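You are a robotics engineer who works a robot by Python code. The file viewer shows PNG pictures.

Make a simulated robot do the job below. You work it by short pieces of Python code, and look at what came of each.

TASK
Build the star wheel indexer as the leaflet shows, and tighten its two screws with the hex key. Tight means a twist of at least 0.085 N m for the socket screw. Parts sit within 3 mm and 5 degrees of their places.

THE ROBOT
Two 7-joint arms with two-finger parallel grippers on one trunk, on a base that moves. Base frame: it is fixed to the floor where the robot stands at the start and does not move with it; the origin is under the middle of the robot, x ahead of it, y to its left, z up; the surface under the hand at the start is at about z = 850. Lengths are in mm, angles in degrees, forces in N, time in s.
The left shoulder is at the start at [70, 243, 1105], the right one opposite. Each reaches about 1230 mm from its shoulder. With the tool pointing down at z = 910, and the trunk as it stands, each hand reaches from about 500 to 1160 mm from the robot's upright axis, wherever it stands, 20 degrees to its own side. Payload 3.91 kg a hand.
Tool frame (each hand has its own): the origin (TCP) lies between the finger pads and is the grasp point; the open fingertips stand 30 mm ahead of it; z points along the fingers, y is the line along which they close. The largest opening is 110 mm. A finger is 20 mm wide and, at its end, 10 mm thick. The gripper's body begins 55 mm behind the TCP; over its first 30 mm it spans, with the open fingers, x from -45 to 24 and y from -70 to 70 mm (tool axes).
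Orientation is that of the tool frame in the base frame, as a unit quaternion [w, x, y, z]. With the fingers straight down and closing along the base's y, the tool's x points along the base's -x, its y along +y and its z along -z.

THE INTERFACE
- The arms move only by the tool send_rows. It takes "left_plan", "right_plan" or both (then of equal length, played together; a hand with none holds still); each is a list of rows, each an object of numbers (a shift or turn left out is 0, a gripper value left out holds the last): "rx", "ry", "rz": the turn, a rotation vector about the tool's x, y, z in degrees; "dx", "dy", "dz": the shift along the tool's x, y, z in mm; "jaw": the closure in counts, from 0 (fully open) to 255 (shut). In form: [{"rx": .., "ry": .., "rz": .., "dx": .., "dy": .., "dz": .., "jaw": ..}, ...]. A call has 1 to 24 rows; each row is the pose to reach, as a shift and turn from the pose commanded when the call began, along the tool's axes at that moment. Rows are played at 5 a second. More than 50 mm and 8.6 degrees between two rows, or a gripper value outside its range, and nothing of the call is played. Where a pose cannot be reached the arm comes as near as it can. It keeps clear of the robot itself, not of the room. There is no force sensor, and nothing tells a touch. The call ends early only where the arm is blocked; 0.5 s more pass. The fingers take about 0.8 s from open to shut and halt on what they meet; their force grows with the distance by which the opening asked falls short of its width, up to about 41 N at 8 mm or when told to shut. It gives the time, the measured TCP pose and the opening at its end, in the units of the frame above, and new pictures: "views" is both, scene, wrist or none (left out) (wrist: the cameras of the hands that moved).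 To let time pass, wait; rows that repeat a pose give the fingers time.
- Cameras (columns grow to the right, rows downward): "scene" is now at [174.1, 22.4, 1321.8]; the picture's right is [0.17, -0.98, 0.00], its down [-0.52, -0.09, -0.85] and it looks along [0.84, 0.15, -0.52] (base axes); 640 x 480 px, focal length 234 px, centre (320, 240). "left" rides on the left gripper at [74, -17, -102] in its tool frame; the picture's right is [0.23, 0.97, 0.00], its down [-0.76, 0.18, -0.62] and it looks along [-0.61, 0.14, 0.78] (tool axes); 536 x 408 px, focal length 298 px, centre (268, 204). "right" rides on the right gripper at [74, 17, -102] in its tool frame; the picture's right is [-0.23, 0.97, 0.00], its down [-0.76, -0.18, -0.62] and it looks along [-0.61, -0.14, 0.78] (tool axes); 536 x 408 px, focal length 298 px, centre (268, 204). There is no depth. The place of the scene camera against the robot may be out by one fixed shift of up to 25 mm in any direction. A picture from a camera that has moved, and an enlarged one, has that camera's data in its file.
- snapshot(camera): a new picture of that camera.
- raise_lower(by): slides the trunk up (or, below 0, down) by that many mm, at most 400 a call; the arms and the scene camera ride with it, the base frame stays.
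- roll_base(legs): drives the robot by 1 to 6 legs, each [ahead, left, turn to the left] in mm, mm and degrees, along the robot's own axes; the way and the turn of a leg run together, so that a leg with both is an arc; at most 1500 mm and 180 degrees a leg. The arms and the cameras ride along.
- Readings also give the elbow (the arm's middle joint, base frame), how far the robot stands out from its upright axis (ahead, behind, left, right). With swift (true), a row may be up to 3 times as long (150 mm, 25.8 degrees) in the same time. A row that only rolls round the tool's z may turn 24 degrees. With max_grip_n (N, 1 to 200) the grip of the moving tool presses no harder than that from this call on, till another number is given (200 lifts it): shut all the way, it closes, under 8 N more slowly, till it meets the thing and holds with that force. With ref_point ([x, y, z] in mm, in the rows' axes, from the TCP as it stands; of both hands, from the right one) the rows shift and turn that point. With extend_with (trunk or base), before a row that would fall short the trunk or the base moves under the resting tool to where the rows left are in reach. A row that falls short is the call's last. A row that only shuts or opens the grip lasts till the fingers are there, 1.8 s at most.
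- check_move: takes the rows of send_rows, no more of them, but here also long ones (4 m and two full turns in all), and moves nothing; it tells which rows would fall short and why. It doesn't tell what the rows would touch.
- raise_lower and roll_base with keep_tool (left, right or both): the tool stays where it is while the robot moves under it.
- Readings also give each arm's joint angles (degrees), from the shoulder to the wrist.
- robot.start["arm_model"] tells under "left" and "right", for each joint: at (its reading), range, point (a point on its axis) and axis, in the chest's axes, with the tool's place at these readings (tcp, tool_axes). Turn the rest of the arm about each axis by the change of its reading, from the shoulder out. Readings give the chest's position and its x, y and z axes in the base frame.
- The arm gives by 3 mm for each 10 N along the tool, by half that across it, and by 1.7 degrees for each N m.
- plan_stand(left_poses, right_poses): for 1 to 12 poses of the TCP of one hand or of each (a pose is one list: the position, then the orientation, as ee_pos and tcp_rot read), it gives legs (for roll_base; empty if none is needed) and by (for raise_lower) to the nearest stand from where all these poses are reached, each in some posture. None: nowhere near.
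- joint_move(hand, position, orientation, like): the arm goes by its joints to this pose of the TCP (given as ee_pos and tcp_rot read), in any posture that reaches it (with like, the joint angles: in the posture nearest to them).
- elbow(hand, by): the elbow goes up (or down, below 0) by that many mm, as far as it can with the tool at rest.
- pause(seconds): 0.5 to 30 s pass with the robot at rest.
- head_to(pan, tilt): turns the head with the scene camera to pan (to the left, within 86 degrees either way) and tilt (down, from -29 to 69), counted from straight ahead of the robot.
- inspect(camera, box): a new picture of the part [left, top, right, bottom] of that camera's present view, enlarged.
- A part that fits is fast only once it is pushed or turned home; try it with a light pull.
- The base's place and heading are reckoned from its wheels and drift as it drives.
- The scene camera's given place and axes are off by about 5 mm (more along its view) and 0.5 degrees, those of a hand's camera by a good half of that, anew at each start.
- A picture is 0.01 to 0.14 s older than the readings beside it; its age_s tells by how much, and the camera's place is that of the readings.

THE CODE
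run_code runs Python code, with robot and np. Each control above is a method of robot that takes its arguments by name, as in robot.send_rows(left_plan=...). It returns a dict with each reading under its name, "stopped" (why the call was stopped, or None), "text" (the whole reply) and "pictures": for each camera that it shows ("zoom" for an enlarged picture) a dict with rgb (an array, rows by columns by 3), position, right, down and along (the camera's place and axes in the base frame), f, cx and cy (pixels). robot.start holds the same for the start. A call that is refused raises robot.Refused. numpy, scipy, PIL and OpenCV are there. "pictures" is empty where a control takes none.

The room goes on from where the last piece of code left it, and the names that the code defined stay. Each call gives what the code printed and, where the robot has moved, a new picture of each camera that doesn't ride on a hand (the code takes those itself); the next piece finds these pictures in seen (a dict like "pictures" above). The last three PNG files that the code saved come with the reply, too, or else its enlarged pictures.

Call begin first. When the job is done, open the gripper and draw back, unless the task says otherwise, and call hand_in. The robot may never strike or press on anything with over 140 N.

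Request:
begin()

```text
The code runs in /workdir/runs/start0.
t: 0.0
left_ee_pos: [686.9, 512.9, 1127.0]
left_tcp_rot: [0.0, 0.0, 1.0, -0.001]
left_width: 110.0
left_joint angles: [85.4, 69.8, -59.6, 104.3, 94.8, -115.3, 35.1]
left_elbow: [287.2, 735.8, 1108.0]
right_ee_pos: [621.5, -157.0, 1170.8]
right_tcp_rot: [-0.001, 0.0, 1.0, -0.001]
right_width: 110.1
right_joint angles: [92.9, 43.4, -62.0, 117.3, -73.6, 115.2, -101.9]
right_elbow: [484.7, -587.8, 1145.0]
trunk travel left (down, up): [-550.0, 390.0]
robot x, y, heading: [0.5, -2.8, -0.1]
stands out: [754.0, 270.0, 831.0, 681.0]
chest position: [9.0, 1.9, 1104.5]
chest axes: [[1.0, 0.0, -0.0086], [0.0, 1.0, -0.0019], [0.0086, 0.0019, 1.0]]
head pan, tilt: [10.0, 31.1]
at 0 s; pictures: scene
```

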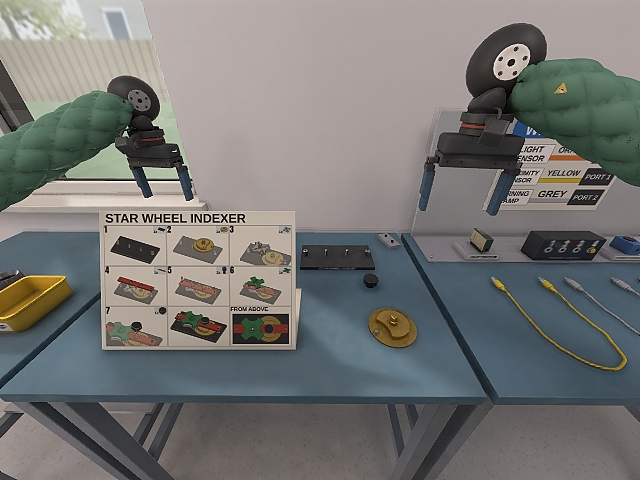

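```python
from PIL import Image
def save(p,name):
    Image.fromarray(np.asarray(p['rgb']).astype('uint8')).save(name)
r=robot.inspect(camera='scene',box=[95,205,305,355]); save(r['pictures']['zoom'],'a.png')
print(r['text'])
print({k:v for k,v in r['pictures']['zoom'].items() if k!='rgb'}, r['pictures']['zoom']['rgb'].shape)
r=robot.inspect(camera='scene',box=[280,220,450,360]); save(r['pictures']['zoom'],'b.png')
print(robot.start.keys())
print(robot.start['arm_model'])
```

```text
3.05 times; it has an f, cx and cy of its own
{'position': array([ 174.1,   22.4, 1321.8]), 'right': array([ 1.738e-01, -9.848e-01,  4.000e-04]), 'down': array([-0.5157, -0.0913, -0.8519]), 'along': array([ 0.8389,  0.1478, -0.5237]), 'f': 714.3, 'cx': 685.7, 'cy': 118.1, 'age_s': 0.093} (480, 640, 3)
dict_keys(['stopped', 'text', 't', 'left_ee_pos', 'left_tcp_rot', 'left_width', 'left_joint angles', 'left_elbow', 'right_ee_pos', 'right_tcp_rot', 'right_width', 'right_joint angles', 'right_elbow', 'trunk travel left (down, up)', 'robot x, y, heading', 'stands out', 'chest position', 'chest axes', 'head pan, tilt', 'pictures', 'arm_model'])
{'left': {'at': [85.37, 69.75, -59.62, 104.29, 94.83, -115.29, 35.14], 'range': [[-66.0, 170.0], [-23.0, 147.0], [-147.0, 147.0], [2.0, 144.0], [-164.0, 164.0], [-115.0, 115.0], [-172.0, 172.0]], 'point': [[60.5, 153.7, 1.6], [60.5, 240.4, 1.7], [116.5, 392.6, -2.0], [278.4, 736.7, 5.8], [415.6, 684.3, 78.9], [664.2, 507.3, 227.3], [665.1, 507.4, 172.3]], 'axis': [[0.0, -1.0, -0.0019], [0.0721, -0.0019, 0.9974], [-0.3451, -0.9383, 0.0231], [0.411, -0.1733, -0.895], [-0.7325, 0.5217, -0.4374], [-0.5754, -0.8178, -0.0119], [-0.0161, -0.0032, 0.9999]], 'slides': [False, False, False, False, False, False, False], 'tcp': [667.3, 507.9, 37.4], 'tool_axes': [[-0.9999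, 0.0, -0.0161], [-0.0001, 1.0, 0.0032], [0.0161, 0.0032, -0.9999]]}, 'right': {'at': [92.94, 43.41, -61.99, 117.28, -73.6, 115.18, -101.94], 'range': [[-66.0, 170.0], [-23.0, 147.0], [-147.0, 147.0], [2.0, 144.0], [-164.0, 164.0], [-115.0, 115.0], [-172.0, 172.0]], 'point': [[60.5, -158.0, 1.0], [60.5, -244.6, 0.8], [178.1, -356.1, 7.6], [474.1, -592.5, 42.4], [536.7, -463.1, 121.2], [598.1, -162.9, 267.4], [599.0, -162.8, 212.4]], 'axis': [[0.0, -1.0, -0.0019], [0.0599, 0.0019, -0.9982], [0.7252, -0.6873, 0.0422], [-0.375, -0.3429, 0.8613], [0.1809, 0.8842, 0.4307], [-0.9781, 0.2076, -0.0154], [0.0162, 0.0026, -0.9999]], 'slides': [False, False, False, False, False, False, False], 'tcp': [601.2, -162.4, 77.4], 'tool_axes': [[-0.9999, 0.0007, -0.0162], [0.0006, 1.0, 0.0026], [0.0162, 0.0026, -0.9999]]}}
at 0 s; pictures: a.png, b.png
```

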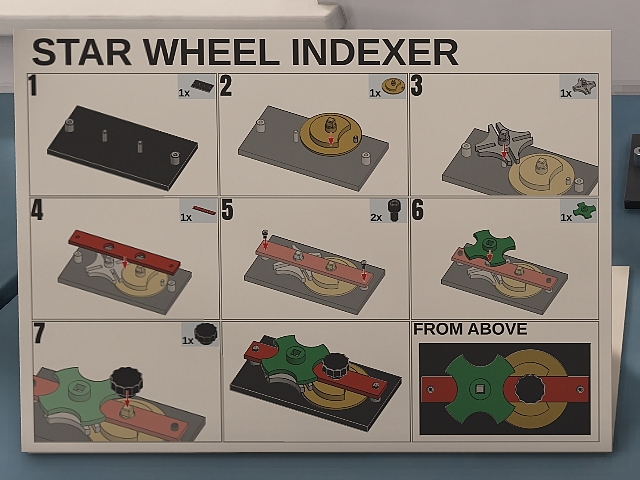

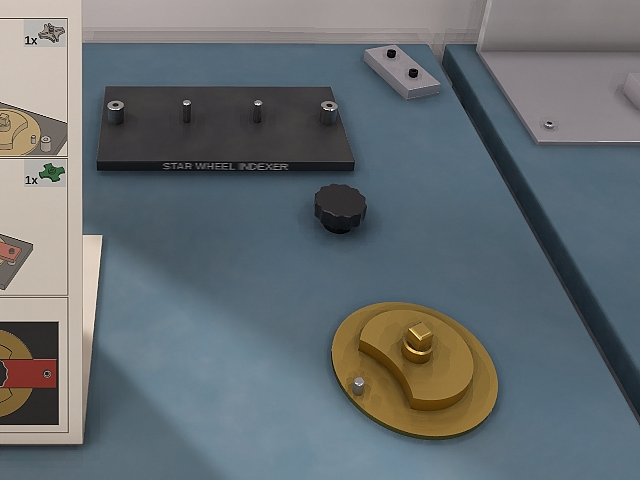

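```python
def zoom(cam,box,name):
    r=robot.inspect(camera=cam,box=box); p=r['pictures']['zoom']; save(p,name); return p
zoom('scene',[160,222,300,272],'a.png')
zoom('scene',[100,262,200,312],'b.png')
zoom('scene',[195,262,300,312],'c.png')
```

```text
at 0 s; pictures: a.png, b.png, c.png
```

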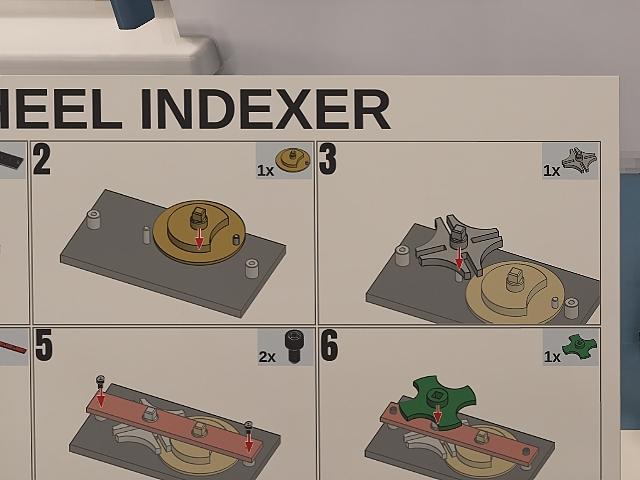

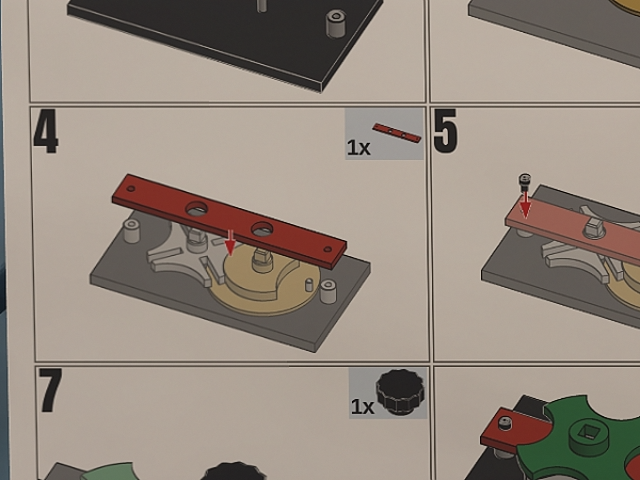

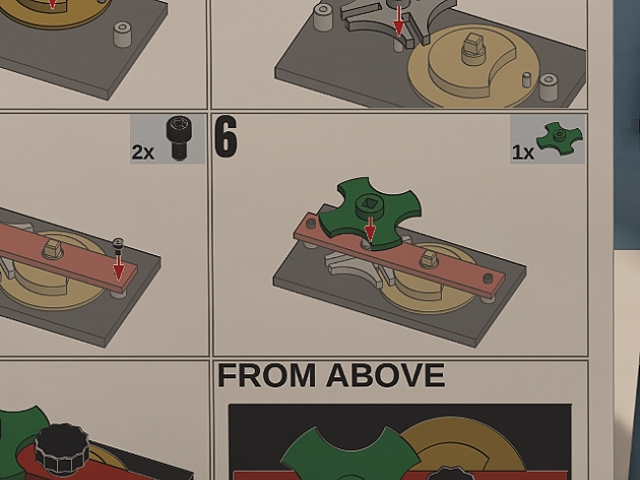

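```python
zoom('scene',[100,300,170,352],'a.png')
zoom('scene',[165,300,235,352],'b.png')
zoom('scene',[226,300,296,352],'c.png')
```

```text
at 0 s; pictures: a.png, b.png, c.png
```

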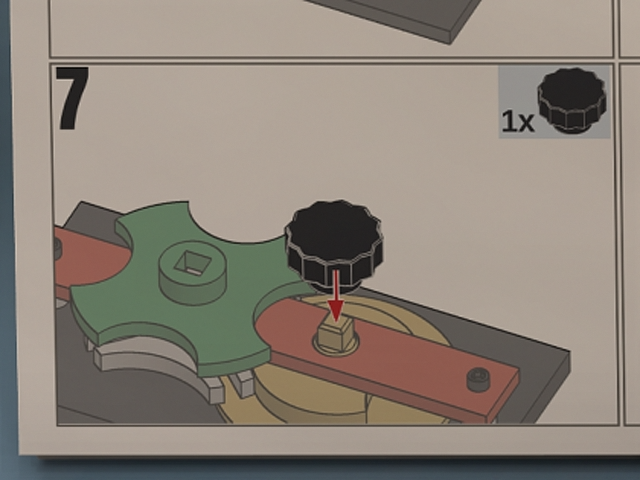

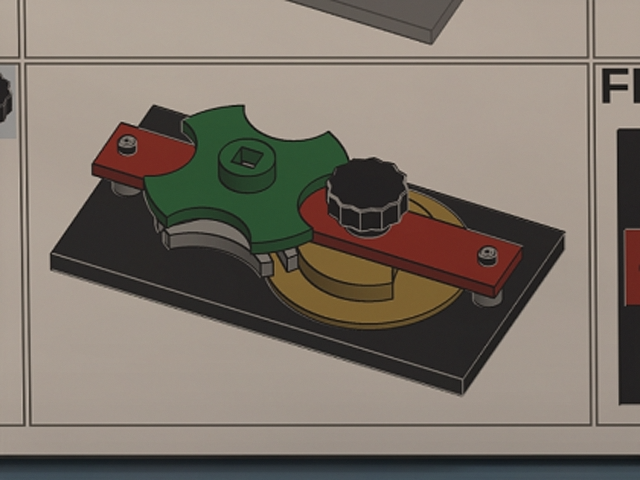

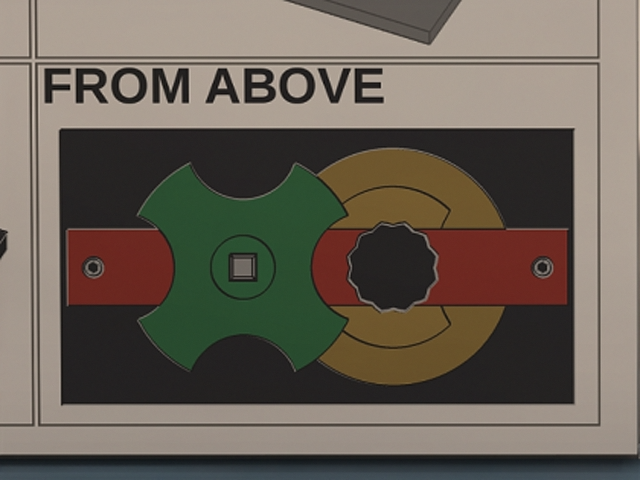

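```python
for c,n in (('left','a.png'),('right','b.png')):
    r=robot.snapshot(camera=c); p=r['pictures'][c]; save(p,n); print({k:v for k,v in p.items() if k!='rgb'})
print(r['text'])
```

```text
{'position': array([ 612.4,  494. , 1229.9]), 'right': array([-2.276e-01,  9.737e-01,  5.000e-04]), 'down': array([0.7628, 0.1779, 0.6216]), 'along': array([ 0.6052,  0.1419, -0.7833]), 'f': 297.8, 'cx': 268.0, 'cy': 204.0, 'age_s': 0.101}
{'position': array([ 548. , -140.6, 1272.9]), 'right': array([ 2.284e-01,  9.736e-01, -8.000e-04]), 'down': array([ 0.7612, -0.1781,  0.6236]), 'along': array([ 0.6069, -0.1431, -0.7818]), 'f': 297.8, 'cx': 268.0, 'cy': 204.0, 'age_s': 0.12}
taken
at 0 s; pictures: a.png, b.png
```

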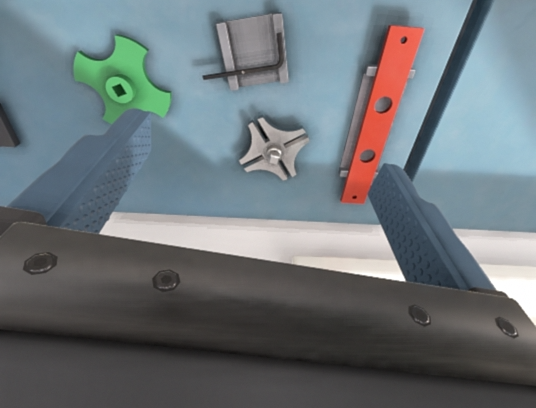

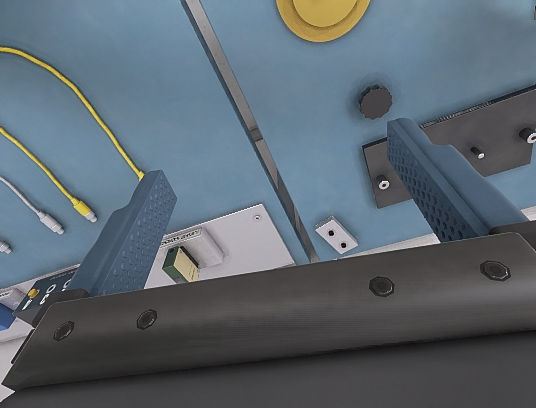

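```python
from scipy.spatial.transform import Rotation as Rot
import cv2
np.set_printoptions(precision=2,suppress=True,linewidth=150)
def ray(p,u,v):
    d=np.array(p['along'])+np.array(p['right'])*(u-p['cx'])/p['f']+np.array(p['down'])*(v-p['cy'])/p['f']
    return np.array(p['position'],float),d
def hit(p,u,v,z):
    o,d=ray(p,u,v); return o+d*(z-o[2])/d[2]
def proj(p,X):
    X=np.asarray(X,float)-np.array(p['position'])
    z=X@np.array(p['along'])
    return np.stack([p['cx']+p['f']*(X@np.array(p['right']))/z,p['cy']+p['f']*(X@np.array(p['down']))/z],-1)
def snap(c,name=None):
    r=robot.snapshot(camera=c); p=r['pictures'][c]
    if name: save(p,name)
    return p
pl=snap('left'); pr=snap('right'); ps=snap('scene')
for n,(u,v) in dict(dial=(120,90),star=(275,152),key=(250,55),br1=(404,40),br2=(355,197),wall=(250,217)).items(): print(n,hit(pl,u,v,860))
for n,(u,v) in dict(knob=(376,101),post=(384,183),screw=(337,238),gold=(322,0)).items(): print(n,hit(pr,u,v,865))
for n,(u,v) in dict(knob=(370,280),postR=(367,250),postL=(311,250),screw=(388,240),gold=(392,328),leafL=(103,350),leafR=(297,350),leafB=(301,289),tabl=(0,397),tabr=(490,400),back=(400,234)).items(): print(n,hit(ps,u,v,850))
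zoom('left',[60,0,300,180],'a.png');zoom('left',[220,10,460,210],'b.png')
```

```text
dial [766.77 345.49 860.  ]
star [805.95 549.46 860.  ]
key [692.61 491.98 860.  ]
br1 [639.08 654.6  860.  ]
br2 [853.87 689.75 860.  ]
wall [931.46 538.42 860.  ]
knob [722.34 -29.57 865.  ]
post [865.1 -17.8 865. ]
screw [ 976.52 -104.93  865.  ]
gold [590.8  -88.16 865.  ]
knob [729.81 -32.5  850.  ]
postR [891.74 -22.73 850.  ]
postL [856.64 175.48 850.  ]
screw [ 975.46 -101.85  850.  ]
gold [564.94 -83.31 850.  ]
leafL [396.76 541.59 850.  ]
leafR [470.32 125.38 850.  ]
leafB [656.11 162.59 850.  ]
tabl [284.51 639.1  850.  ]
tabr [ 435.83 -246.08  850.  ]
back [1031.1  -152.47  850.  ]
at 0 s; pictures: a.png, b.png
```

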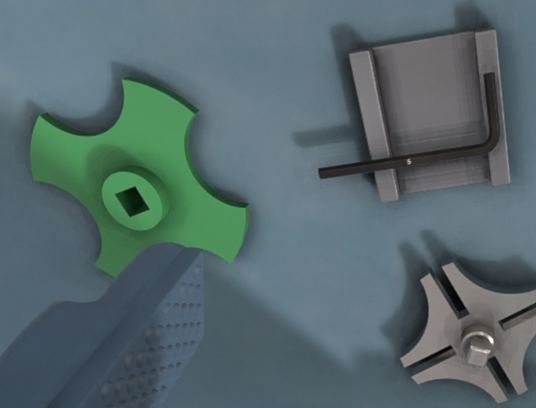

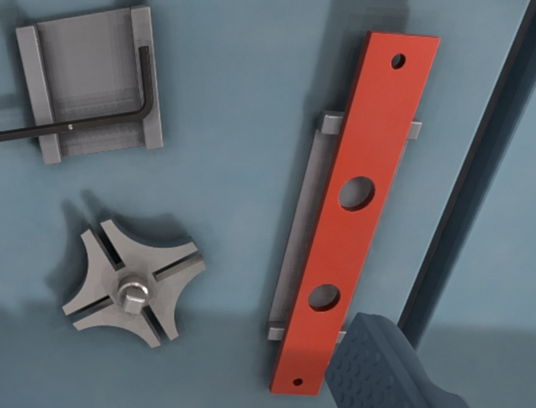

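```python
S={}
def upd(r):
    for k,v in r.items():
        if k not in('pictures','text'): S[k]=v
    return r
r=upd(robot.raise_lower(by=300)); print(r['text'])
r=upd(robot.head_to(pan=15,tilt=50)); print(r['text'])
```

```text
t: 4.1
left_ee_pos: [687.7, 512.6, 1427.3]
left_tcp_rot: [-0.001, 0.0, 1.0, -0.002]
left_width: 110.0
left_joint angles: [84.8, 69.7, -58.7, 104.5, 94.9, -115.7, 35.3]
left_elbow: [289.4, 739.5, 1404.2]
right_ee_pos: [623.7, -157.9, 1468.9]
right_tcp_rot: [-0.002, 0.0, 1.0, -0.001]
right_width: 110.1
right_joint angles: [92.8, 43.4, -61.7, 117.4, -73.4, 115.5, -101.7]
right_elbow: [484.7, -586.0, 1442.5]
trunk travel left (down, up): [-850.0, 90.0]
robot x, y, heading: [0.5, -2.8, -0.1]
stands out: [755.0, 270.0, 832.0, 680.0]
chest position: [12.5, 2.0, 1403.2]
chest axes: [[1.0, 0.0, -0.0091], [0.0, 1.0, -0.002], [0.0091, 0.002, 1.0]]
head pan, tilt: [10.0, 31.1]
t: 5.3
left_ee_pos: [687.8, 512.5, 1426.6]
left_tcp_rot: [0.0, 0.0, 1.0, -0.002]
left_width: 110.0
left_joint angles: [84.8, 69.7, -58.7, 104.5, 94.9, -115.7, 35.3]
left_elbow: [289.4, 739.5, 1404.2]
right_ee_pos: [621.6, -156.8, 1470.3]
right_tcp_rot: [-0.001, 0.0, 1.0, -0.001]
right_width: 110.1
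right_joint angles: [92.8, 43.4, -61.6, 117.5, -73.4, 115.5, -101.6]
right_elbow: [484.7, -586.0, 1442.5]
trunk travel left (down, up): [-850.0, 90.0]
robot x, y, heading: [0.5, -2.8, -0.1]
stands out: [754.0, 270.0, 832.0, 681.0]
chest position: [12.6, 1.8, 1403.4]
chest axes: [[1.0, 0.0, -0.0087], [0.0, 1.0, -0.0019], [0.0087, 0.0019, 1.0]]
head pan, tilt: [15.0, 50.0]
at 5 s; pictures: scene
```

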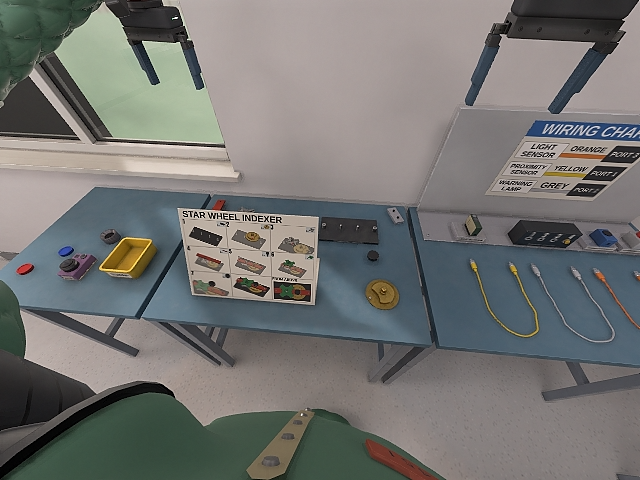

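```python
ps2=snap('scene')
def tri(obs):
    A=np.zeros((3,3));b=np.zeros(3)
    for p,u,v in obs:
        o,d=ray(p,u,v); d=d/np.linalg.norm(d); M=np.eye(3)-np.outer(d,d); A+=M; b+=M@o
    X=np.linalg.solve(A,b)
    res=[np.linalg.norm(np.cross(X-ray(p,u,v)[0],ray(p,u,v)[1]/np.linalg.norm(ray(p,u,v)[1]))) for p,u,v in obs]
    return X,np.array(res)
print('TL',tri([(ps,99.5,211),(ps2,177,208)]))
print('TR',tri([(ps,295.5,211),(ps2,319.5,216.5)]))
print('BL',tri([(ps,102.5,350),(ps2,192,295)]))
print('BR',tri([(ps,296,350),(ps2,315.5,305)]))
print('sill',tri([(ps,207,203),(ps2,240,173)]))
print('knob',tri([(ps,370,278),(ps2,373,255)]))

def q2R(q): return Rot.from_quat([q[1],q[2],q[3],q[0]]).as_matrix()
def R2q(R):
    q=Rot.from_matrix(R).as_quat(); return [float(q[3]),float(q[0]),float(q[1]),float(q[2])]
def pose(h): return np.array(S[h+'_ee_pos'],float),q2R(S[h+'_tcp_rot'])
def Rz(a): return Rot.from_euler('z',a,degrees=True).as_matrix()
def Rx(a): return Rot.from_euler('x',a,degrees=True).as_matrix()
def Ry(a): return Rot.from_euler('y',a,degrees=True).as_matrix()
R0=np.array([[-1,0,0],[0,1,0],[0,0,-1.]])
def down(yaw=0,tilt=0): return Rz(yaw)@R0@Ry(tilt)
AM=robot.start['arm_model']
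def fk(h,q,chest=None):
    m=AM[h]; T=np.eye(4); pts=[]
    for i in range(7):
        p=np.array(m['point'][i]); a=np.array(m['axis'][i]); a=a/np.linalg.norm(a)
        pts.append((T@np.r_[p,1])[:3])
        R=Rot.from_rotvec(a*np.radians(q[i]-m['at'][i])).as_matrix()
        Ti=np.eye(4); Ti[:3,:3]=R; Ti[:3,3]=p-R@p; T=T@Ti
    tcp=(T@np.r_[m['tcp'],1])[:3]; Rt=T[:3,:3]@np.array(m['tool_axes']).T
    C=np.array(S['chest axes']).T; c=np.array(S['chest position']) if chest is None else np.array(chest)
    return C@tcp+c,C@Rt,np.array(pts)@C.T+c
for h in ('left','right'): print(fk(h,S[h+'_joint angles']))
```

```text
TL (array([ 543.05,  567.27, 1111.91]), array([1.74, 1.74]))
TR (array([ 614.32,  152.57, 1113.64]), array([0.23, 0.23]))
BL (array([394.82, 542.44, 850.59]), array([1.52, 1.52]))
BR (array([464.11, 125.68, 859.15]), array([0.21, 0.21]))
sill (array([929.93, 601.9 , 968.93]), array([3.17, 3.17]))
knob (array([689.9 , -28.31, 891.02]), array([0.54, 0.54]))
(array([ 678.17,  509.  , 1435.53]), array([[-1.  ,  0.  ,  0.01],
       [ 0.  ,  1.  ,  0.  ],
       [-0.01,  0.  , -1.  ]]), array([[  73.11,  155.5 , 1404.18],
       [  73.11,  242.2 , 1404.12],
       [ 129.17,  394.35, 1399.07],
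       [ 291.24,  738.43, 1403.71],
       [ 428.47,  685.96, 1476.72],
       [ 676.86,  508.93, 1625.46],
       [ 677.24,  508.88, 1570.45]]))
(array([ 612.  , -161.03, 1477.04]), array([[-1.  ,  0.  ,  0.01],
       [ 0.  ,  1.  , -0.  ],
       [-0.01, -0.  , -1.  ]]), array([[  73.11, -156.2 , 1404.17],
       [  73.11, -242.8 , 1404.14],
       [ 190.8 , -354.26, 1409.84],
       [ 487.13, -590.63, 1442.01],
       [ 549.65, -461.12, 1520.7 ],
       [ 610.68, -160.93, 1667.07],
       [ 611.07, -161.  , 1612.06]]))
at 5 s; pictures: none, as the robot has not moved
```

```python
from scipy.optimize import least_squares
LA=np.array([543,567,1113.]);LB=np.array([614,153,1113.]);LC=np.array([466,125,850.]);LD=np.array([395,542,850.])
_g=np.array([LA*(1-s)*(1-t)+LB*s*(1-t)+LC*s*t+LD*(1-s)*t for s in np.linspace(0,1,43) for t in np.linspace(0,1,16)])
def segd(a,b):
    d=b-a; t=np.clip((_g-a)@d/(d@d),0,1); return np.min(np.linalg.norm(_g-(a+t[:,None]*d),axis=1))
def ik(h,pos,R,q0,elb=None,w=0.02,chest=None):
    lo,hi=np.array(AM[h]['range']).T
    def f(q):
        p,Rt,pts=fk(h,q,chest)
        e=list(p-pos)+list(Rot.from_matrix(Rt@R.T).as_rotvec()*300)
        if elb is not None: e+=list((pts[3]-elb)*w)
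        else: e+=list((q-q0)*w)
        return np.array(e)
    s=least_squares(f,np.clip(q0,lo+3.1,hi-3.1),bounds=(lo+3,hi-3))
    p,Rt,pts=fk(h,s.x,chest)
    return s.x,np.linalg.norm(s.fun[:6]),pts
def clear(h,q=None):
    q=S[h+'_joint angles'] if q is None else q
    p,Rt,pts=fk(h,q)
    return dict(fore=round(segd(pts[3],pts[5])),upper=round(segd(pts[1],pts[3])),hand=round(segd(pts[5],p)),cam=round(segd(p+Rt@[74,0,-102],p+Rt@[74,0,-150])))
for n,P in dict(key=(692,492,880),dial=(767,345,870),star=(806,549,870),br=(746,672,880),plate=(870,76,890)).items():
    for elb in ([400,800,1500],[500,500,1800]):
        q,e,pts=ik('left',np.array(P),down(10),np.array(S['left_joint angles']),np.array(elb))
        print(n,q,round(e,1),pts[3],clear('left',q))
```

```text
key [  99.29   56.03 -143.13   96.84   90.42  -44.36   48.12] 0.0 [ 394.3   678.27 1426.7 ] {'fore': 83, 'upper': 364, 'hand': 141, 'cam': 93}
key [  99.79   55.63 -144.     96.83   90.85  -43.86   48.11] 0.1 [ 396.76  676.29 1429.61] {'fore': 84, 'upper': 365, 'hand': 141, 'cam': 93}
dial [  87.26   45.9  -125.33   91.19   86.69  -52.76   57.02] 0.1 [ 469.68  609.53 1363.74] {'fore': 108, 'upper': 265, 'hand': 191, 'cam': 141}
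dial [  97.74   38.17 -144.     91.18   97.9   -40.99   56.37] 0.1 [ 511.79  559.27 1433.52] {'fore': 132, 'upper': 322, 'hand': 191, 'cam': 141}
star [  90.62   50.89 -133.4    75.96  103.2   -48.76   29.93] 0.1 [ 435.4   644.84 1382.66] {'fore': 135, 'upper': 301, 'hand': 261, 'cam': 204}
star [  95.64   47.13 -144.     75.95  111.23  -43.63   27.73] 0.1 [ 458.12  623.7  1412.08] {'fore': 151, 'upper': 316, 'hand': 262, 'cam': 205}
br [  97.09   57.8  -144.     76.02  109.99  -45.27   18.04] 0.0 [ 381.06  688.22 1412.26] {'fore': 154, 'upper': 361, 'hand': 232, 'cam': 180}
br [  97.08   57.79 -144.     76.    110.    -45.29   18.04] 0.1 [ 381.17  688.14 1412.26] {'fore': 154, 'upper': 361, 'hand': 233, 'cam': 180}
plate [  79.91   22.35 -110.75   73.91   87.33  -63.87   63.9 ] 0.2 [ 576.21  415.84 1301.3 ] {'fore': 141, 'upper': 188, 'hand': 269, 'cam': 216}
plate [  96.31   10.21 -144.     73.91  118.34  -42.96   58.01] 0.2 [ 609.26  316.61 1433.32] {'fore': 187, 'upper': 319, 'hand': 269, 'cam': 216}
at 5 s; pictures: none, as the robot has not moved
```

```python
CMD={}
def mkrow(p0,Ra,p,R,jaw=None):
    d=Ra.T@(p-p0); rv=Rot.from_matrix(Ra.T@R).as_rotvec(degrees=True)
    row=dict(dx=float(d[0]),dy=float(d[1]),dz=float(d[2]),rx=float(rv[0]),ry=float(rv[1]),rz=float(rv[2]))
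    if jaw is not None: row['jaw']=float(jaw)
    return row
def send(h,rows,**kw):
    r=upd(robot.send_rows(**{h+'_plan':rows},**kw))
    if r['stopped']: print('STOPPED:',r['stopped'])
    return r
def move(h,p=None,R=None,step=30,astep=7,jaw=None,ref=None,**kw):
    """straight move from the measured pose (or from ref) to p,R"""
    p0,Ra=pose(h) if ref is None else ref
    p=p0 if p is None else np.array(p,float); R=Ra if R is None else R
    rv=Rot.from_matrix(Ra.T@R).as_rotvec()
    n=max(1,int(np.ceil(max(np.linalg.norm(p-p0)/step,np.degrees(np.linalg.norm(rv))/astep))))
    P=[(p0+(p-p0)*(i+1)/n,Ra@Rot.from_rotvec(rv*(i+1)/n).as_matrix()) for i in range(n)]
    b=(p0,Ra)
    for i in range(0,n,24):
        ch=P[i:i+24]
        r=send(h,[mkrow(b[0],b[1],a,c,jaw) for a,c in ch],**kw)
        if r['stopped']: print(r['text']); return r
        b=ch[-1]
    return r
def err(h,p,R):
    p0,Ra=pose(h); return np.array(p)-p0,Rot.from_matrix(R@Ra.T).as_rotvec(degrees=True)
def goto(h,p,R,tol=0.3,atol=0.15,n=2,**kw):
    r=move(h,p,R,**kw)
    for i in range(n):
        if r['stopped']: break
        e,a=err(h,p,R)
        if np.linalg.norm(e)<tol and np.linalg.norm(a)<atol: break
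        r=move(h,p,R)
    return r
def st(h):
    p,R=pose(h); print(h,'p',p,'ypr',Rot.from_matrix(R@R0.T).as_euler('ZYX',degrees=True),'w',S[h+'_width'],'q',S[h+'_joint angles'],'elb',S[h+'_elbow'],'t',S['t'])
p0,Ra=pose('right')
T=np.array([760,-20,1100.])
r=robot.check_move(right_plan=[mkrow(p0,Ra,T,down(10))]); print(r['text'])
for P in ([760,-20,1100],[860,70,900],[575,-83,870],[976,-104,870]):
    for elb in ([484,-586,1442],):
        q,e,pts=ik('right',np.array(P),down(10),np.array(S['right_joint angles']),np.array(elb))
        print(P,q,round(e,1),pts[3],clear('right',q))
```

```text
every row is in reach
[760, -20, 1100] [  91.48   28.2  -104.22   99.24  -90.91   76.44 -119.02] 0.1 [ 566.79 -466.65 1407.64] {'fore': 287, 'upper': 653, 'hand': 226, 'cam': 219}
[860, 70, 900] [  80.43   10.1  -111.53   68.22  -90.5    65.02 -129.96] 0.2 [ 601.81 -303.59 1301.08] {'fore': 250, 'upper': 494, 'hand': 261, 'cam': 208}
[575, -83, 870] [  85.9    30.57 -127.21  114.08 -112.14   56.49  -98.54] 0.1 [ 550.96 -492.33 1347.31] {'fore': 229, 'upper': 654, 'hand': 225, 'cam': 233}
[976, -104, 870] [  79.14   13.35 -115.31   49.42  -79.62   62.07 -154.11] 0.2 [ 594.48 -334.95 1287.88] {'fore': 409, 'upper': 518, 'hand': 447, 'cam': 406}
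at 5 s; pictures: scene
```

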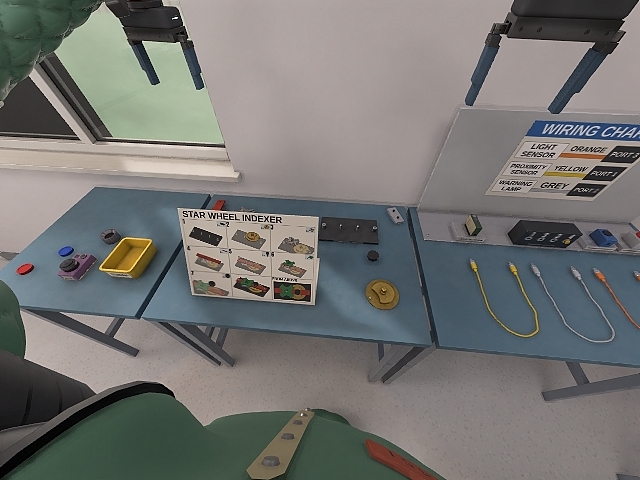

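```python
r=goto('right',[740,-40,1150],down(10)); st('right'); print(clear('right'))
r=goto('right',[820,50,1010],down(10)); st('right'); print(clear('right'))
p=snap('right','a.png')
```

```text
right p [ 739.5  -39.1 1149.5] ypr [9.87 0.2  0.36] w 110.1 q [86.3, 33.3, -90.8, 105.6, -93.8, 87.6, -117.4] elb [540.0, -506.8, 1367.1] t 10.9
{'fore': 327, 'upper': 665, 'hand': 231, 'cam': 258}
right p [ 820.1   49.9 1012.3] ypr [ 9.76 -0.02  0.23] w 110.1 q [78.8, 20.0, -94.4, 85.5, -100.3, 80.5, -123.1] elb [584.7, -391.3, 1291.8] t 13.7
{'fore': 245, 'upper': 567, 'hand': 226, 'cam': 173}
at 14 s; pictures: scene, a.png
```

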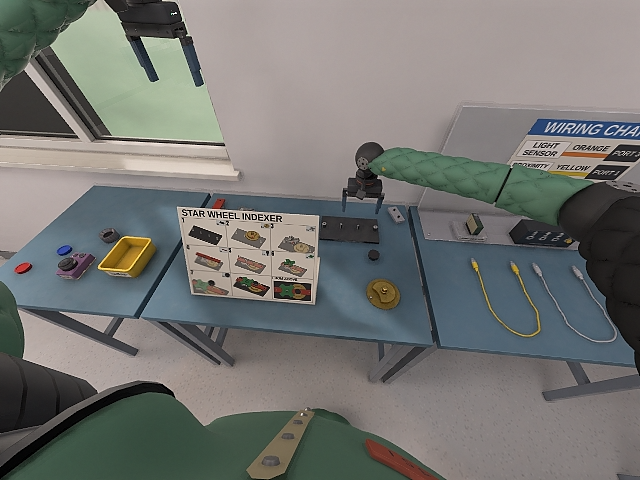

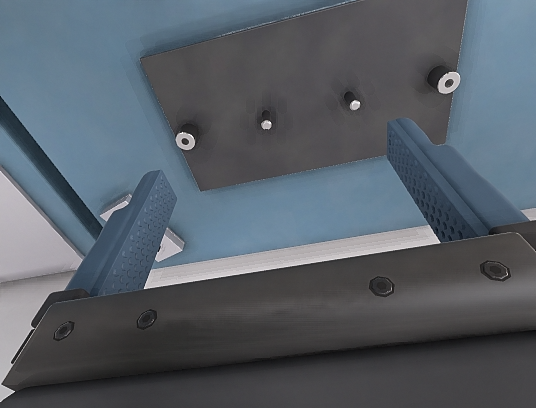

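```python
def zat(cam,u,v,w=90,name=None):
    W,H=(536,408) if cam!='scene' else (640,480)
    h=w*H/W
    l=int(round(np.clip(u-w/2,0,W-w))); t=int(round(np.clip(v-h/2,0,H-h)))
    r=robot.inspect(camera=cam,box=[l,t,int(l+w),int(t+round(h))]); p=r['pictures']['zoom']
    if name: save(p,name)
    return p
a=zat('right',186,138,90,'a.png');b=zat('right',266,120,90,'b.png');c=zat('right',445,82,90,'c.png')
print({k:v for k,v in a.items() if k!='rgb'})
print({k:v for k,v in p.items() if k!='rgb'})
print(repr(p['position']),p['right'].tolist(),S['right_tcp_rot'])
```

```text
{'position': array([ 745.2,   53.6, 1113.1]), 'right': array([0.06, 1.  , 0.  ]), 'down': array([ 0.78, -0.05,  0.62]), 'along': array([ 0.62, -0.03, -0.78]), 'f': 1761.0, 'cx': 752.9, 'cy': 591.3, 'age_s': 0.118}
{'position': array([ 745.2,   53.6, 1113.1]), 'right': array([0.06, 1.  , 0.  ]), 'down': array([ 0.78, -0.05,  0.62]), 'along': array([ 0.62, -0.03, -0.78]), 'f': 297.8, 'cx': 268.0, 'cy': 204.0, 'age_s': 0.118}
array([ 745.2,   53.6, 1113.1]) [0.0588, 0.9982, 0.0023] [0.0, -0.085, 0.996, 0.002]
at 14 s; pictures: a.png, b.png, c.png
```

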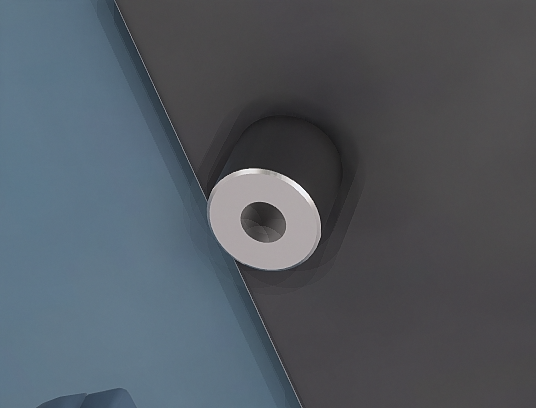

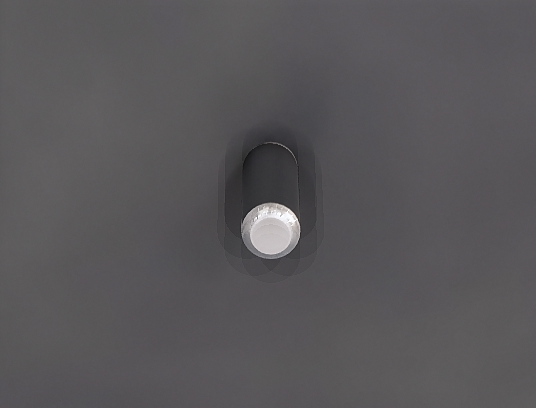

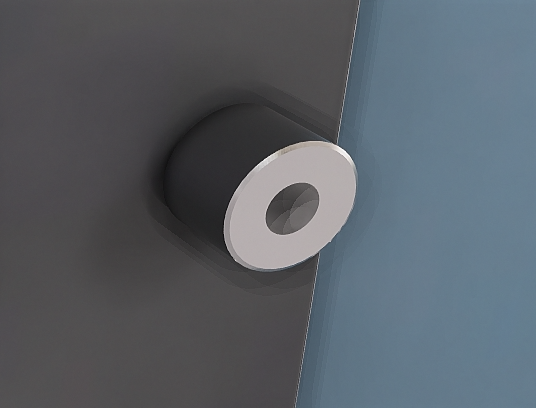

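```python
from scipy.ndimage import map_coordinates, gaussian_filter1d, gaussian_filter
CAL={'left':np.zeros(6),'right':np.zeros(6)}   # camera-frame correction: shift(3, mm), rot(3, deg)
def camR(p): 
    M=np.array([p['right'],p['down'],p['along']]).T
    u,s,vt=np.linalg.svd(M); return u@vt
def fix(p,h,cal=None):
    c=CAL[h] if cal is None else cal
    raw=p.get('raw',p)
    M=camR(raw); q=dict(p); q['raw']={k:raw[k] for k in('position','right','down','along')}
    q['position']=np.array(raw['position'])+M@c[:3]
    M2=M@Rot.from_rotvec(c[3:],degrees=True).as_matrix()
    q['right'],q['down'],q['along']=M2.T; q['h']=h
    return q
def look(h,X,w=90,name=None,full=None):
    full=full or fix(snap(h),h)
    u,v=proj(full,X)
    p=fix(zat(h,u,v,w,name),h); p['tcp']=pose(h); return p
def samp(p,X,img=None):
    uv=proj(p,X); im=np.asarray(p['rgb'],float) if img is None else img
    if im.ndim==2: return map_coordinates(im,[uv[...,1]-.5,uv[...,0]-.5],order=1,mode='nearest')
    return np.stack([map_coordinates(im[...,k],[uv[...,1]-.5,uv[...,0]-.5],order=1,mode='nearest') for k in range(3)],-1)
def fitcirc(p,C,r,rng=1.5,sign=0,ang=None,it=3,fixr=False,img=None):
    C=np.array(C,float); th=np.radians(np.arange(0,360,5) if ang is None else np.array(ang))
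    D=np.c_[np.cos(th),np.sin(th),0*th]
    for k in range(it):
        rs=np.arange(max(0.2,r-rng),r+rng,0.03)
        I=samp(p,C+rs[None,:,None]*D[:,None,:],img)
        G=gaussian_filter1d(I,3,axis=1,order=1)
        if G.ndim==3: g=np.linalg.norm(G,axis=2) if sign==0 else sign*G.sum(2)
        else: g=np.abs(G) if sign==0 else sign*G
        j=g.argmax(1); E=C+rs[j][:,None]*D
        r0=r
        s=least_squares(lambda x:np.linalg.norm(E[:,:2]-x[:2],axis=1)-(r0 if fixr else x[2]),[C[0],C[1],r],loss='cauchy',f_scale=0.08)
        C[:2]=s.x[:2]; r=r0 if fixr else s.x[2]; rng=max(0.4,rng*0.5)
    return C,r,float(np.median(np.abs(s.fun)))
def ortho(p,C,half=30,res=0.1,yaw=0,name=None,grid=None):
    """top view of plane z=C[2]; up = +x(yaw), left = +y"""
    n=int(2*half/res); a=(np.arange(n)-n/2+.5)*res
    R=Rz(yaw); X=np.array(C,float)-a[:,None,None]*R[:,0]-a[None,:,None]*R[:,1]
    im=samp(p,X).clip(0,255).astype('uint8').copy()
    if grid:
        for g in np.arange(-int(half/grid)*grid,half,grid):
            k=int(round(n/2+g/res))
            if 0<=k<n:
                col=(255,0,0) if g==0 else (0,255,255)
                im[k,::4]=col; im[::4,k]=col
    if name: Image.fromarray(im).save(name)
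    return im
for z in (870,875,880):
    print(z,hit(a,263,222,z),hit(c,292.5,208.5,z),np.linalg.norm(hit(a,263,222,z)-hit(c,292.5,208.5,z)),hit(b,270.5,236,z))
print(fitcirc(a,hit(a,263,222,878),3.2,sign=1),fitcirc(c,hit(c,292.5,208.5,878),3.2,sign=1))
```

```text
870 [862.32 -26.81 870.  ] [825.05 192.72 870.  ] 222.6716308375798 [851.94  46.53 870.  ]
875 [859.91 -25.16 875.  ] [823.41 189.86 875.  ] 218.0917947446638 [849.75  46.68 875.  ]
880 [857.5 -23.5 880. ] [821.77 187.   880.  ] 213.51195865174765 [847.55  46.82 880.  ]
(array([858.53, -24.16, 878.  ]), np.float64(3.2729654650850866), 0.011047863935450541) (array([822.47, 188.17, 878.  ]), np.float64(3.2444822100599584), 0.00836936384342124)
at 14 s; pictures: none, as the robot has not moved
```

```python
CAMT={'left':np.array([74,-17,-102.]),'right':np.array([74,17,-102.])}
CAMA={}
for h in ('left','right'):
    q=snap(h); P_,R_=pose(h); CAMA[h]=R_.T@camR(q); print(h,R_.T@(q['position']-P_),CAMA[h].round(4).tolist())
def viewpose(h,X,R,dist,uv=(268,110)):
    d=CAMA[h]@np.array([(uv[0]-268)/297.8,(uv[1]-204)/297.8,1]); d/=np.linalg.norm(d)
    return np.array(X,float)-R@(CAMT[h]+d*dist)
F={'postR':np.array([858.5,-24.2,878]),'postL':np.array([822.5,188.2,878])}
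FR={'postR':3.25,'postL':3.25}
OBS=[]
def observe(h,names,rng=2.0):
    full=fix(snap(h),h); out=[]
    for n in names:
        u,v=proj(full,F[n])
        if not(15<u<521 and 12<v<235): continue
        z=look(h,F[n],90,full=full)
        # coarse search for the dark hole in the bright ring
        im=ortho(z,F[n],12,0.2).astype(float).mean(2)
        yy,xx=np.mgrid[-36:37,-36:37]*0.2; rr=np.hypot(xx,yy)
        k=((rr>3.6)&(rr<7)).astype('float32')
        m=cv2.matchTemplate(im.astype('float32'),k,cv2.TM_CCOEFF_NORMED); i,j=np.unravel_index(m.argmax(),m.shape)
        C0=F[n]-np.array([(i+36-59.5)*0.2,(j+36-59.5)*0.2,0])
        C,r,e=fitcirc(z,C0,FR[n],rng=0.8,sign=1)
        print('  ',n,C,round(r,3),round(e,3),round(float(m.max()),2))
        if e<0.04 and m.max()>0.5:
            uv=proj(z,C); zz={k:z[k] for k in z if k!='rgb'}
            OBS.append((h,n,zz,uv[0],uv[1]))
    return full
observe('right',['postR','postL'])
mid=(F['postR']+F['postL'])/2
for yaw,tilt,X,d in [(10,0,mid,340),(45,0,F['postR'],260),(10,0,F['postR'],215),(-35,0,F['postR'],230),(-80,0,F['postR'],250)]:
    R=down(yaw,tilt); P=viewpose('right',X,R,d); print(yaw,P)
    move('right',P,R); st('right'); print(clear('right')); f=observe('right',['postR','postL'])
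save(f,'a.png')
```

```text
left [  75.2   -17.91 -103.43] [[0.228, -0.7625, -0.6055], [0.9736, 0.1769, 0.1439], [-0.0026, -0.6224, 0.7827]]
right [  73.16   16.74 -100.76] [[-0.2271, -0.7627, -0.6056], [0.9739, -0.1768, -0.1425], [0.0016, -0.6222, 0.7829]]
   postR [858.53 -24.14 878.  ] 3.273 0.011 0.61
   postL [822.47 188.16 878.  ] 3.246 0.011 0.62
10 [ 794.94   85.26 1093.51]
right p [ 794.5   84.2 1094. ] ypr [10.33 -0.11 -0.01] w 110.1 q [83.0, 18.7, -92.0, 90.1, -97.1, 85.4, -118.5] elb [589.5, -381.3, 1334.5] t 15.1
{'fore': 256, 'upper': 568, 'hand': 186, 'cam': 157}
   postR [858.1  -24.41 878.  ] 3.228 0.02 0.62
   postL [822.27 186.51 878.  ] 3.234 0.019 0.63
45 [ 843.67  -32.66 1018.8 ]
right p [ 843.1  -32.  1017.1] ypr [44.92  0.13 -0.32] w 110.1 q [80.3, 26.1, -95.5, 86.3, -98.8, 79.6, -163.5] elb [563.3, -449.8, 1310.5] t 16.6
{'fore': 307, 'upper': 613, 'hand': 290, 'cam': 293}
   postR [854.74 -19.32 878.  ] 3.276 0.011 0.61
   postL [824.28 192.8  878.  ] 3.295 0.166 0.19
10 [857.56 -23.57 976.78]
right p [858.6 -22.4 977.9] ypr [ 9.87  0.35 -0.08] w 110.1 q [77.0, 23.8, -94.4, 81.4, -100.8, 78.6, -130.8] elb [565.4, -427.2, 1282.0] t 18.0
{'fore': 304, 'upper': 591, 'hand': 298, 'cam': 253}
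   postR [856.5  -21.81 878.  ] 3.27 0.012 0.59
-35 [854.72 -19.08 990.79]
right p [855.1 -18.7 991. ] ypr [-34.66  -0.18   0.18] w 110.1 q [76.7, 24.2, -92.6, 82.9, -101.7, 80.0, -85.4] elb [563.9, -431.0, 1280.1] t 19.9
{'fore': 300, 'upper': 593, 'hand': 292, 'cam': 218}
   postR [857.58 -25.46 878.  ] 3.288 0.012 0.61
-80 [ 859.86  -10.77 1009.46]
right p [ 860.3  -11.8 1009.3] ypr [-80.1    0.18  -0.15] w 110.1 q [75.9, 23.5, -89.3, 82.3, -102.4, 83.0, -40.5] elb [567.3, -424.7, 1271.7] t 21.7
{'fore': 306, 'upper': 587, 'hand': 292, 'cam': 246}
   postR [853.86 -27.79 878.  ] 3.28 0.012 0.59
at 22 s; pictures: scene, a.png
```

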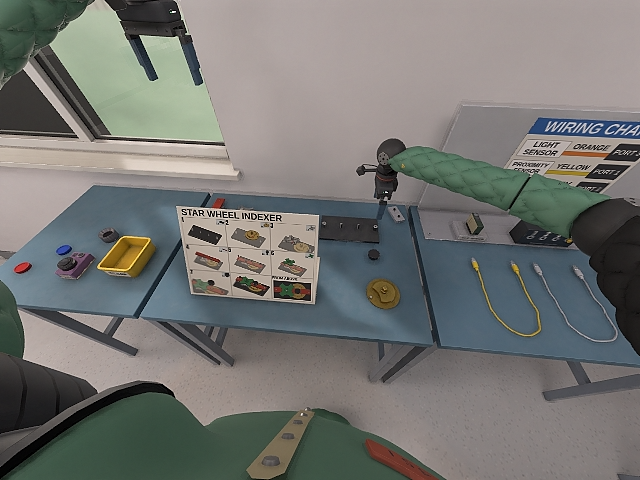

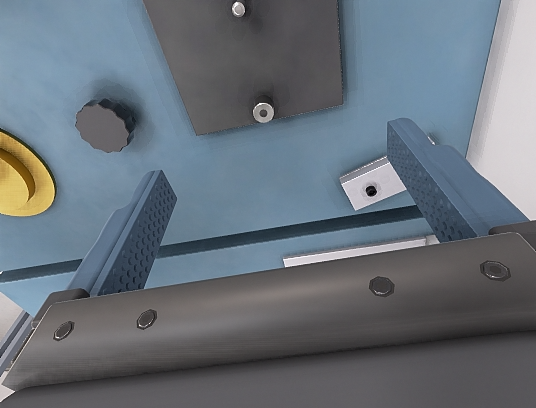

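```python
def rd(s=0.5): return upd(robot.pause(seconds=s))
for i in range(5):
    P_,R_=pose('right'); q=snap('right')
    z=look('right',F['postR']); C,r,e=fitcirc(z,[853.86,-27.79,878],3.25,rng=1.5,sign=1)
    print(P_,S['right_tcp_rot'],q['position'],R_.T@(q['position']-P_),C,proj(z,C),z['cx'],z['cy'],S['right_joint angles'],S['chest position'],S['robot x, y, heading'])
    rd()
```

```text
[ 860.3  -11.8 1009.3] [-0.002, 0.643, 0.765, 0.0] [ 863.6   63.5 1110.8] [  73.92   15.94 -101.32] [853.86 -27.79 878.  ] [235.33 233.05] 262.1 768.7 [75.9, 23.5, -89.3, 82.3, -102.4, 83.0, -40.5] [14.3, 4.3, 1394.7] [0.5, -2.8, -0.1]
[ 860.2  -11.8 1009.3] [-0.002, 0.642, 0.767, -0.001] [ 863.4   63.5 1110.8] [  73.74   15.99 -101.44] [854.29 -27.97 878.  ] [238.22 228.69] 262.1 762.8 [75.9, 23.5, -89.3, 82.3, -102.4, 83.0, -40.6] [14.2, 4.3, 1394.7] [0.5, -2.8, -0.1]
[ 860.2  -11.8 1009.3] [-0.002, 0.642, 0.767, -0.001] [ 863.4   64.1 1109.9] [  74.33   16.1  -100.53] [854.6  -27.16 878.  ] [238.16 222.89] 262.1 756.9 [75.9, 23.5, -89.3, 82.3, -102.4, 83.0, -40.6] [14.2, 4.3, 1394.7] [0.5, -2.8, -0.1]
[ 860.2  -11.7 1009.3] [-0.002, 0.642, 0.767, -0.001] [ 863.4   64.1 1109.9] [  74.23   16.08 -100.53] [854.6  -27.17 878.  ] [238.07 222.96] 262.1 756.9 [75.9, 23.5, -89.3, 82.3, -102.4, 83.0, -40.6] [14.3, 4.3, 1394.7] [0.5, -2.8, -0.1]
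[ 860.2  -11.7 1009.3] [-0.002, 0.642, 0.767, -0.001] [ 863.4   64.1 1109.9] [  74.23   16.08 -100.53] [854.61 -27.18 878.  ] [238.1  223.01] 262.1 756.9 [75.9, 23.5, -89.3, 82.3, -102.4, 83.0, -40.6] [14.3, 4.3, 1394.7] [0.5, -2.8, -0.1]
at 24 s; pictures: scene, 067_zoom.png, 071_zoom.png, 075_zoom.png
```

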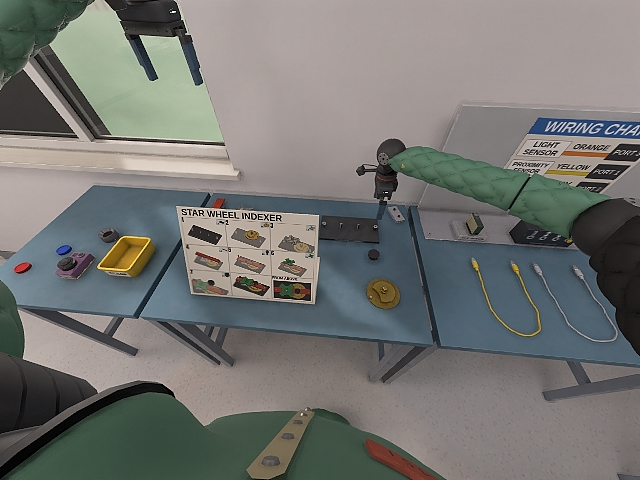

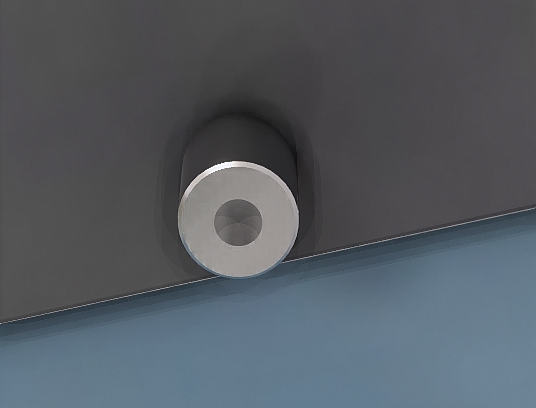

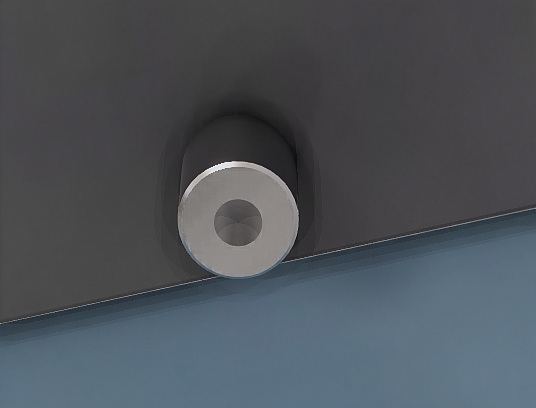

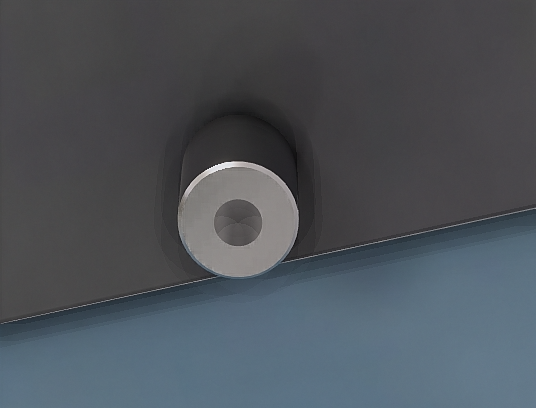

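```python
CMD={h:pose(h) for h in('left','right')}
LOG=[]
def path(h,P,jaw=None,**kw):
    for i in range(0,len(P),24):
        ch=P[i:i+24]; b=CMD[h]
        r=send(h,[mkrow(b[0],b[1],a,c,jaw) for a,c in ch],**kw)
        if r['stopped']:
            print(r['text']); CMD[h]=pose(h); return r
        CMD[h]=ch[-1]
    e,a=err(h,*CMD[h]); LOG.append((h,CMD[h],pose(h)))
    if np.linalg.norm(e)>3 or np.linalg.norm(a)>1: print('  off cmd by',-e,-a)
    return r
def line(a,b,step=30,astep=7,ease=False):
    p0,Ra=a; p,R=b
    rv=Rot.from_matrix(Ra.T@R).as_rotvec()
    n=max(1,int(np.ceil(max(np.linalg.norm(p-p0)/step,np.degrees(np.linalg.norm(rv))/astep))))
    s=(np.arange(n)+1)/n
    if ease and n>2:
        s=np.r_[0.3/n,s[:-1],1-0.3/n,1]
    return [(p0+(p-p0)*t,Ra@Rot.from_rotvec(rv*t).as_matrix()) for t in s]
def move(h,p=None,R=None,step=30,astep=7,jaw=None,hold=1,**kw):
    p0,Ra=CMD[h]
    p=p0 if p is None else np.array(p,float); R=Ra if R is None else R
    P=line(CMD[h],(p,R),step,astep,True); P+= [P[-1]]*hold
    return path(h,P,jaw,**kw)
def rel(h,d,**kw): return move(h,CMD[h][0]+np.array(d,float),None,**kw)
def grip(h,jaw,n=1,**kw): return path(h,[CMD[h]]*n,jaw,**kw)
def st(h):
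    p,R=pose(h); e,a=err(h,*CMD[h])
    print(h,'p',p,'ypr',Rot.from_matrix(R@R0.T).as_euler('ZYX',degrees=True),'meas-cmd',-e,-a,'w',S[h+'_width'],'q',S[h+'_joint angles'],'t',S['t'],clear(h))
def view(h,names):
    n0=len(OBS); f=observe(h,names)
    VIEWS.append(dict(h=h,cmd=CMD[h],tcp=pose(h),cam=(np.array(f['raw']['position']),camR(f['raw'])),obs=[(o[1],(o[3]-o[2]['cx'])/o[2]['f'],(o[4]-o[2]['cy'])/o[2]['f']) for o in OBS[n0:]],full=f))
    return f
VIEWS=[]
F['postR']=np.array([855.5,-24.2,878]);F['postL']=np.array([821,188.2,878])
for yaw,tilt,X,d,uv in [(-80,0,F['postR'],200,(268,110)),(-125,0,F['postR'],230,(268,110)),(-170,0,F['postR'],240,(268,150)),(-170,0,mid,330,(268,150)),(-80,0,mid,380,(268,110)),(-80,0,F['postL'],240,(268,110)),(-35,0,mid,330,(268,110))]:
    R=down(yaw,tilt); P=viewpose('right',X,R,d,uv); print(yaw,P,(Rz(-10)@(P+R@CAMT['right'])))
print(hit(f,478,130,850),hit(f,498,10,850),Rz(-10)@hit(f,478,130,850),Rz(-10)@hit(f,498,10,850))
```

```text
-80 [855.81 -28.62 962.77] [ 854.84 -102.8  1064.77]
-125 [860.62 -20.42 990.79] [ 908.34 -129.25 1092.79]
-170 [892.88 -26.84 987.52] [ 948.66 -198.48 1089.52]
-170 [ 920.34   76.92 1066.84] [ 993.71 -101.07 1168.84]
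-80 [ 844.6   141.85 1130.86] [ 873.4    67.03 1232.86]
-80 [ 822.15  198.06 1000.12] [ 861.06  126.29 1102.12]
-35 [ 812.96  113.85 1084.17] [ 780.07   35.3  1186.17]
[1051.06  -65.49  850.  ] [1029.95   29.83  850.  ] [1023.72 -247.01  850.  ] [1019.49 -149.47  850.  ]
at 24 s; pictures: none, as the robot has not moved
```

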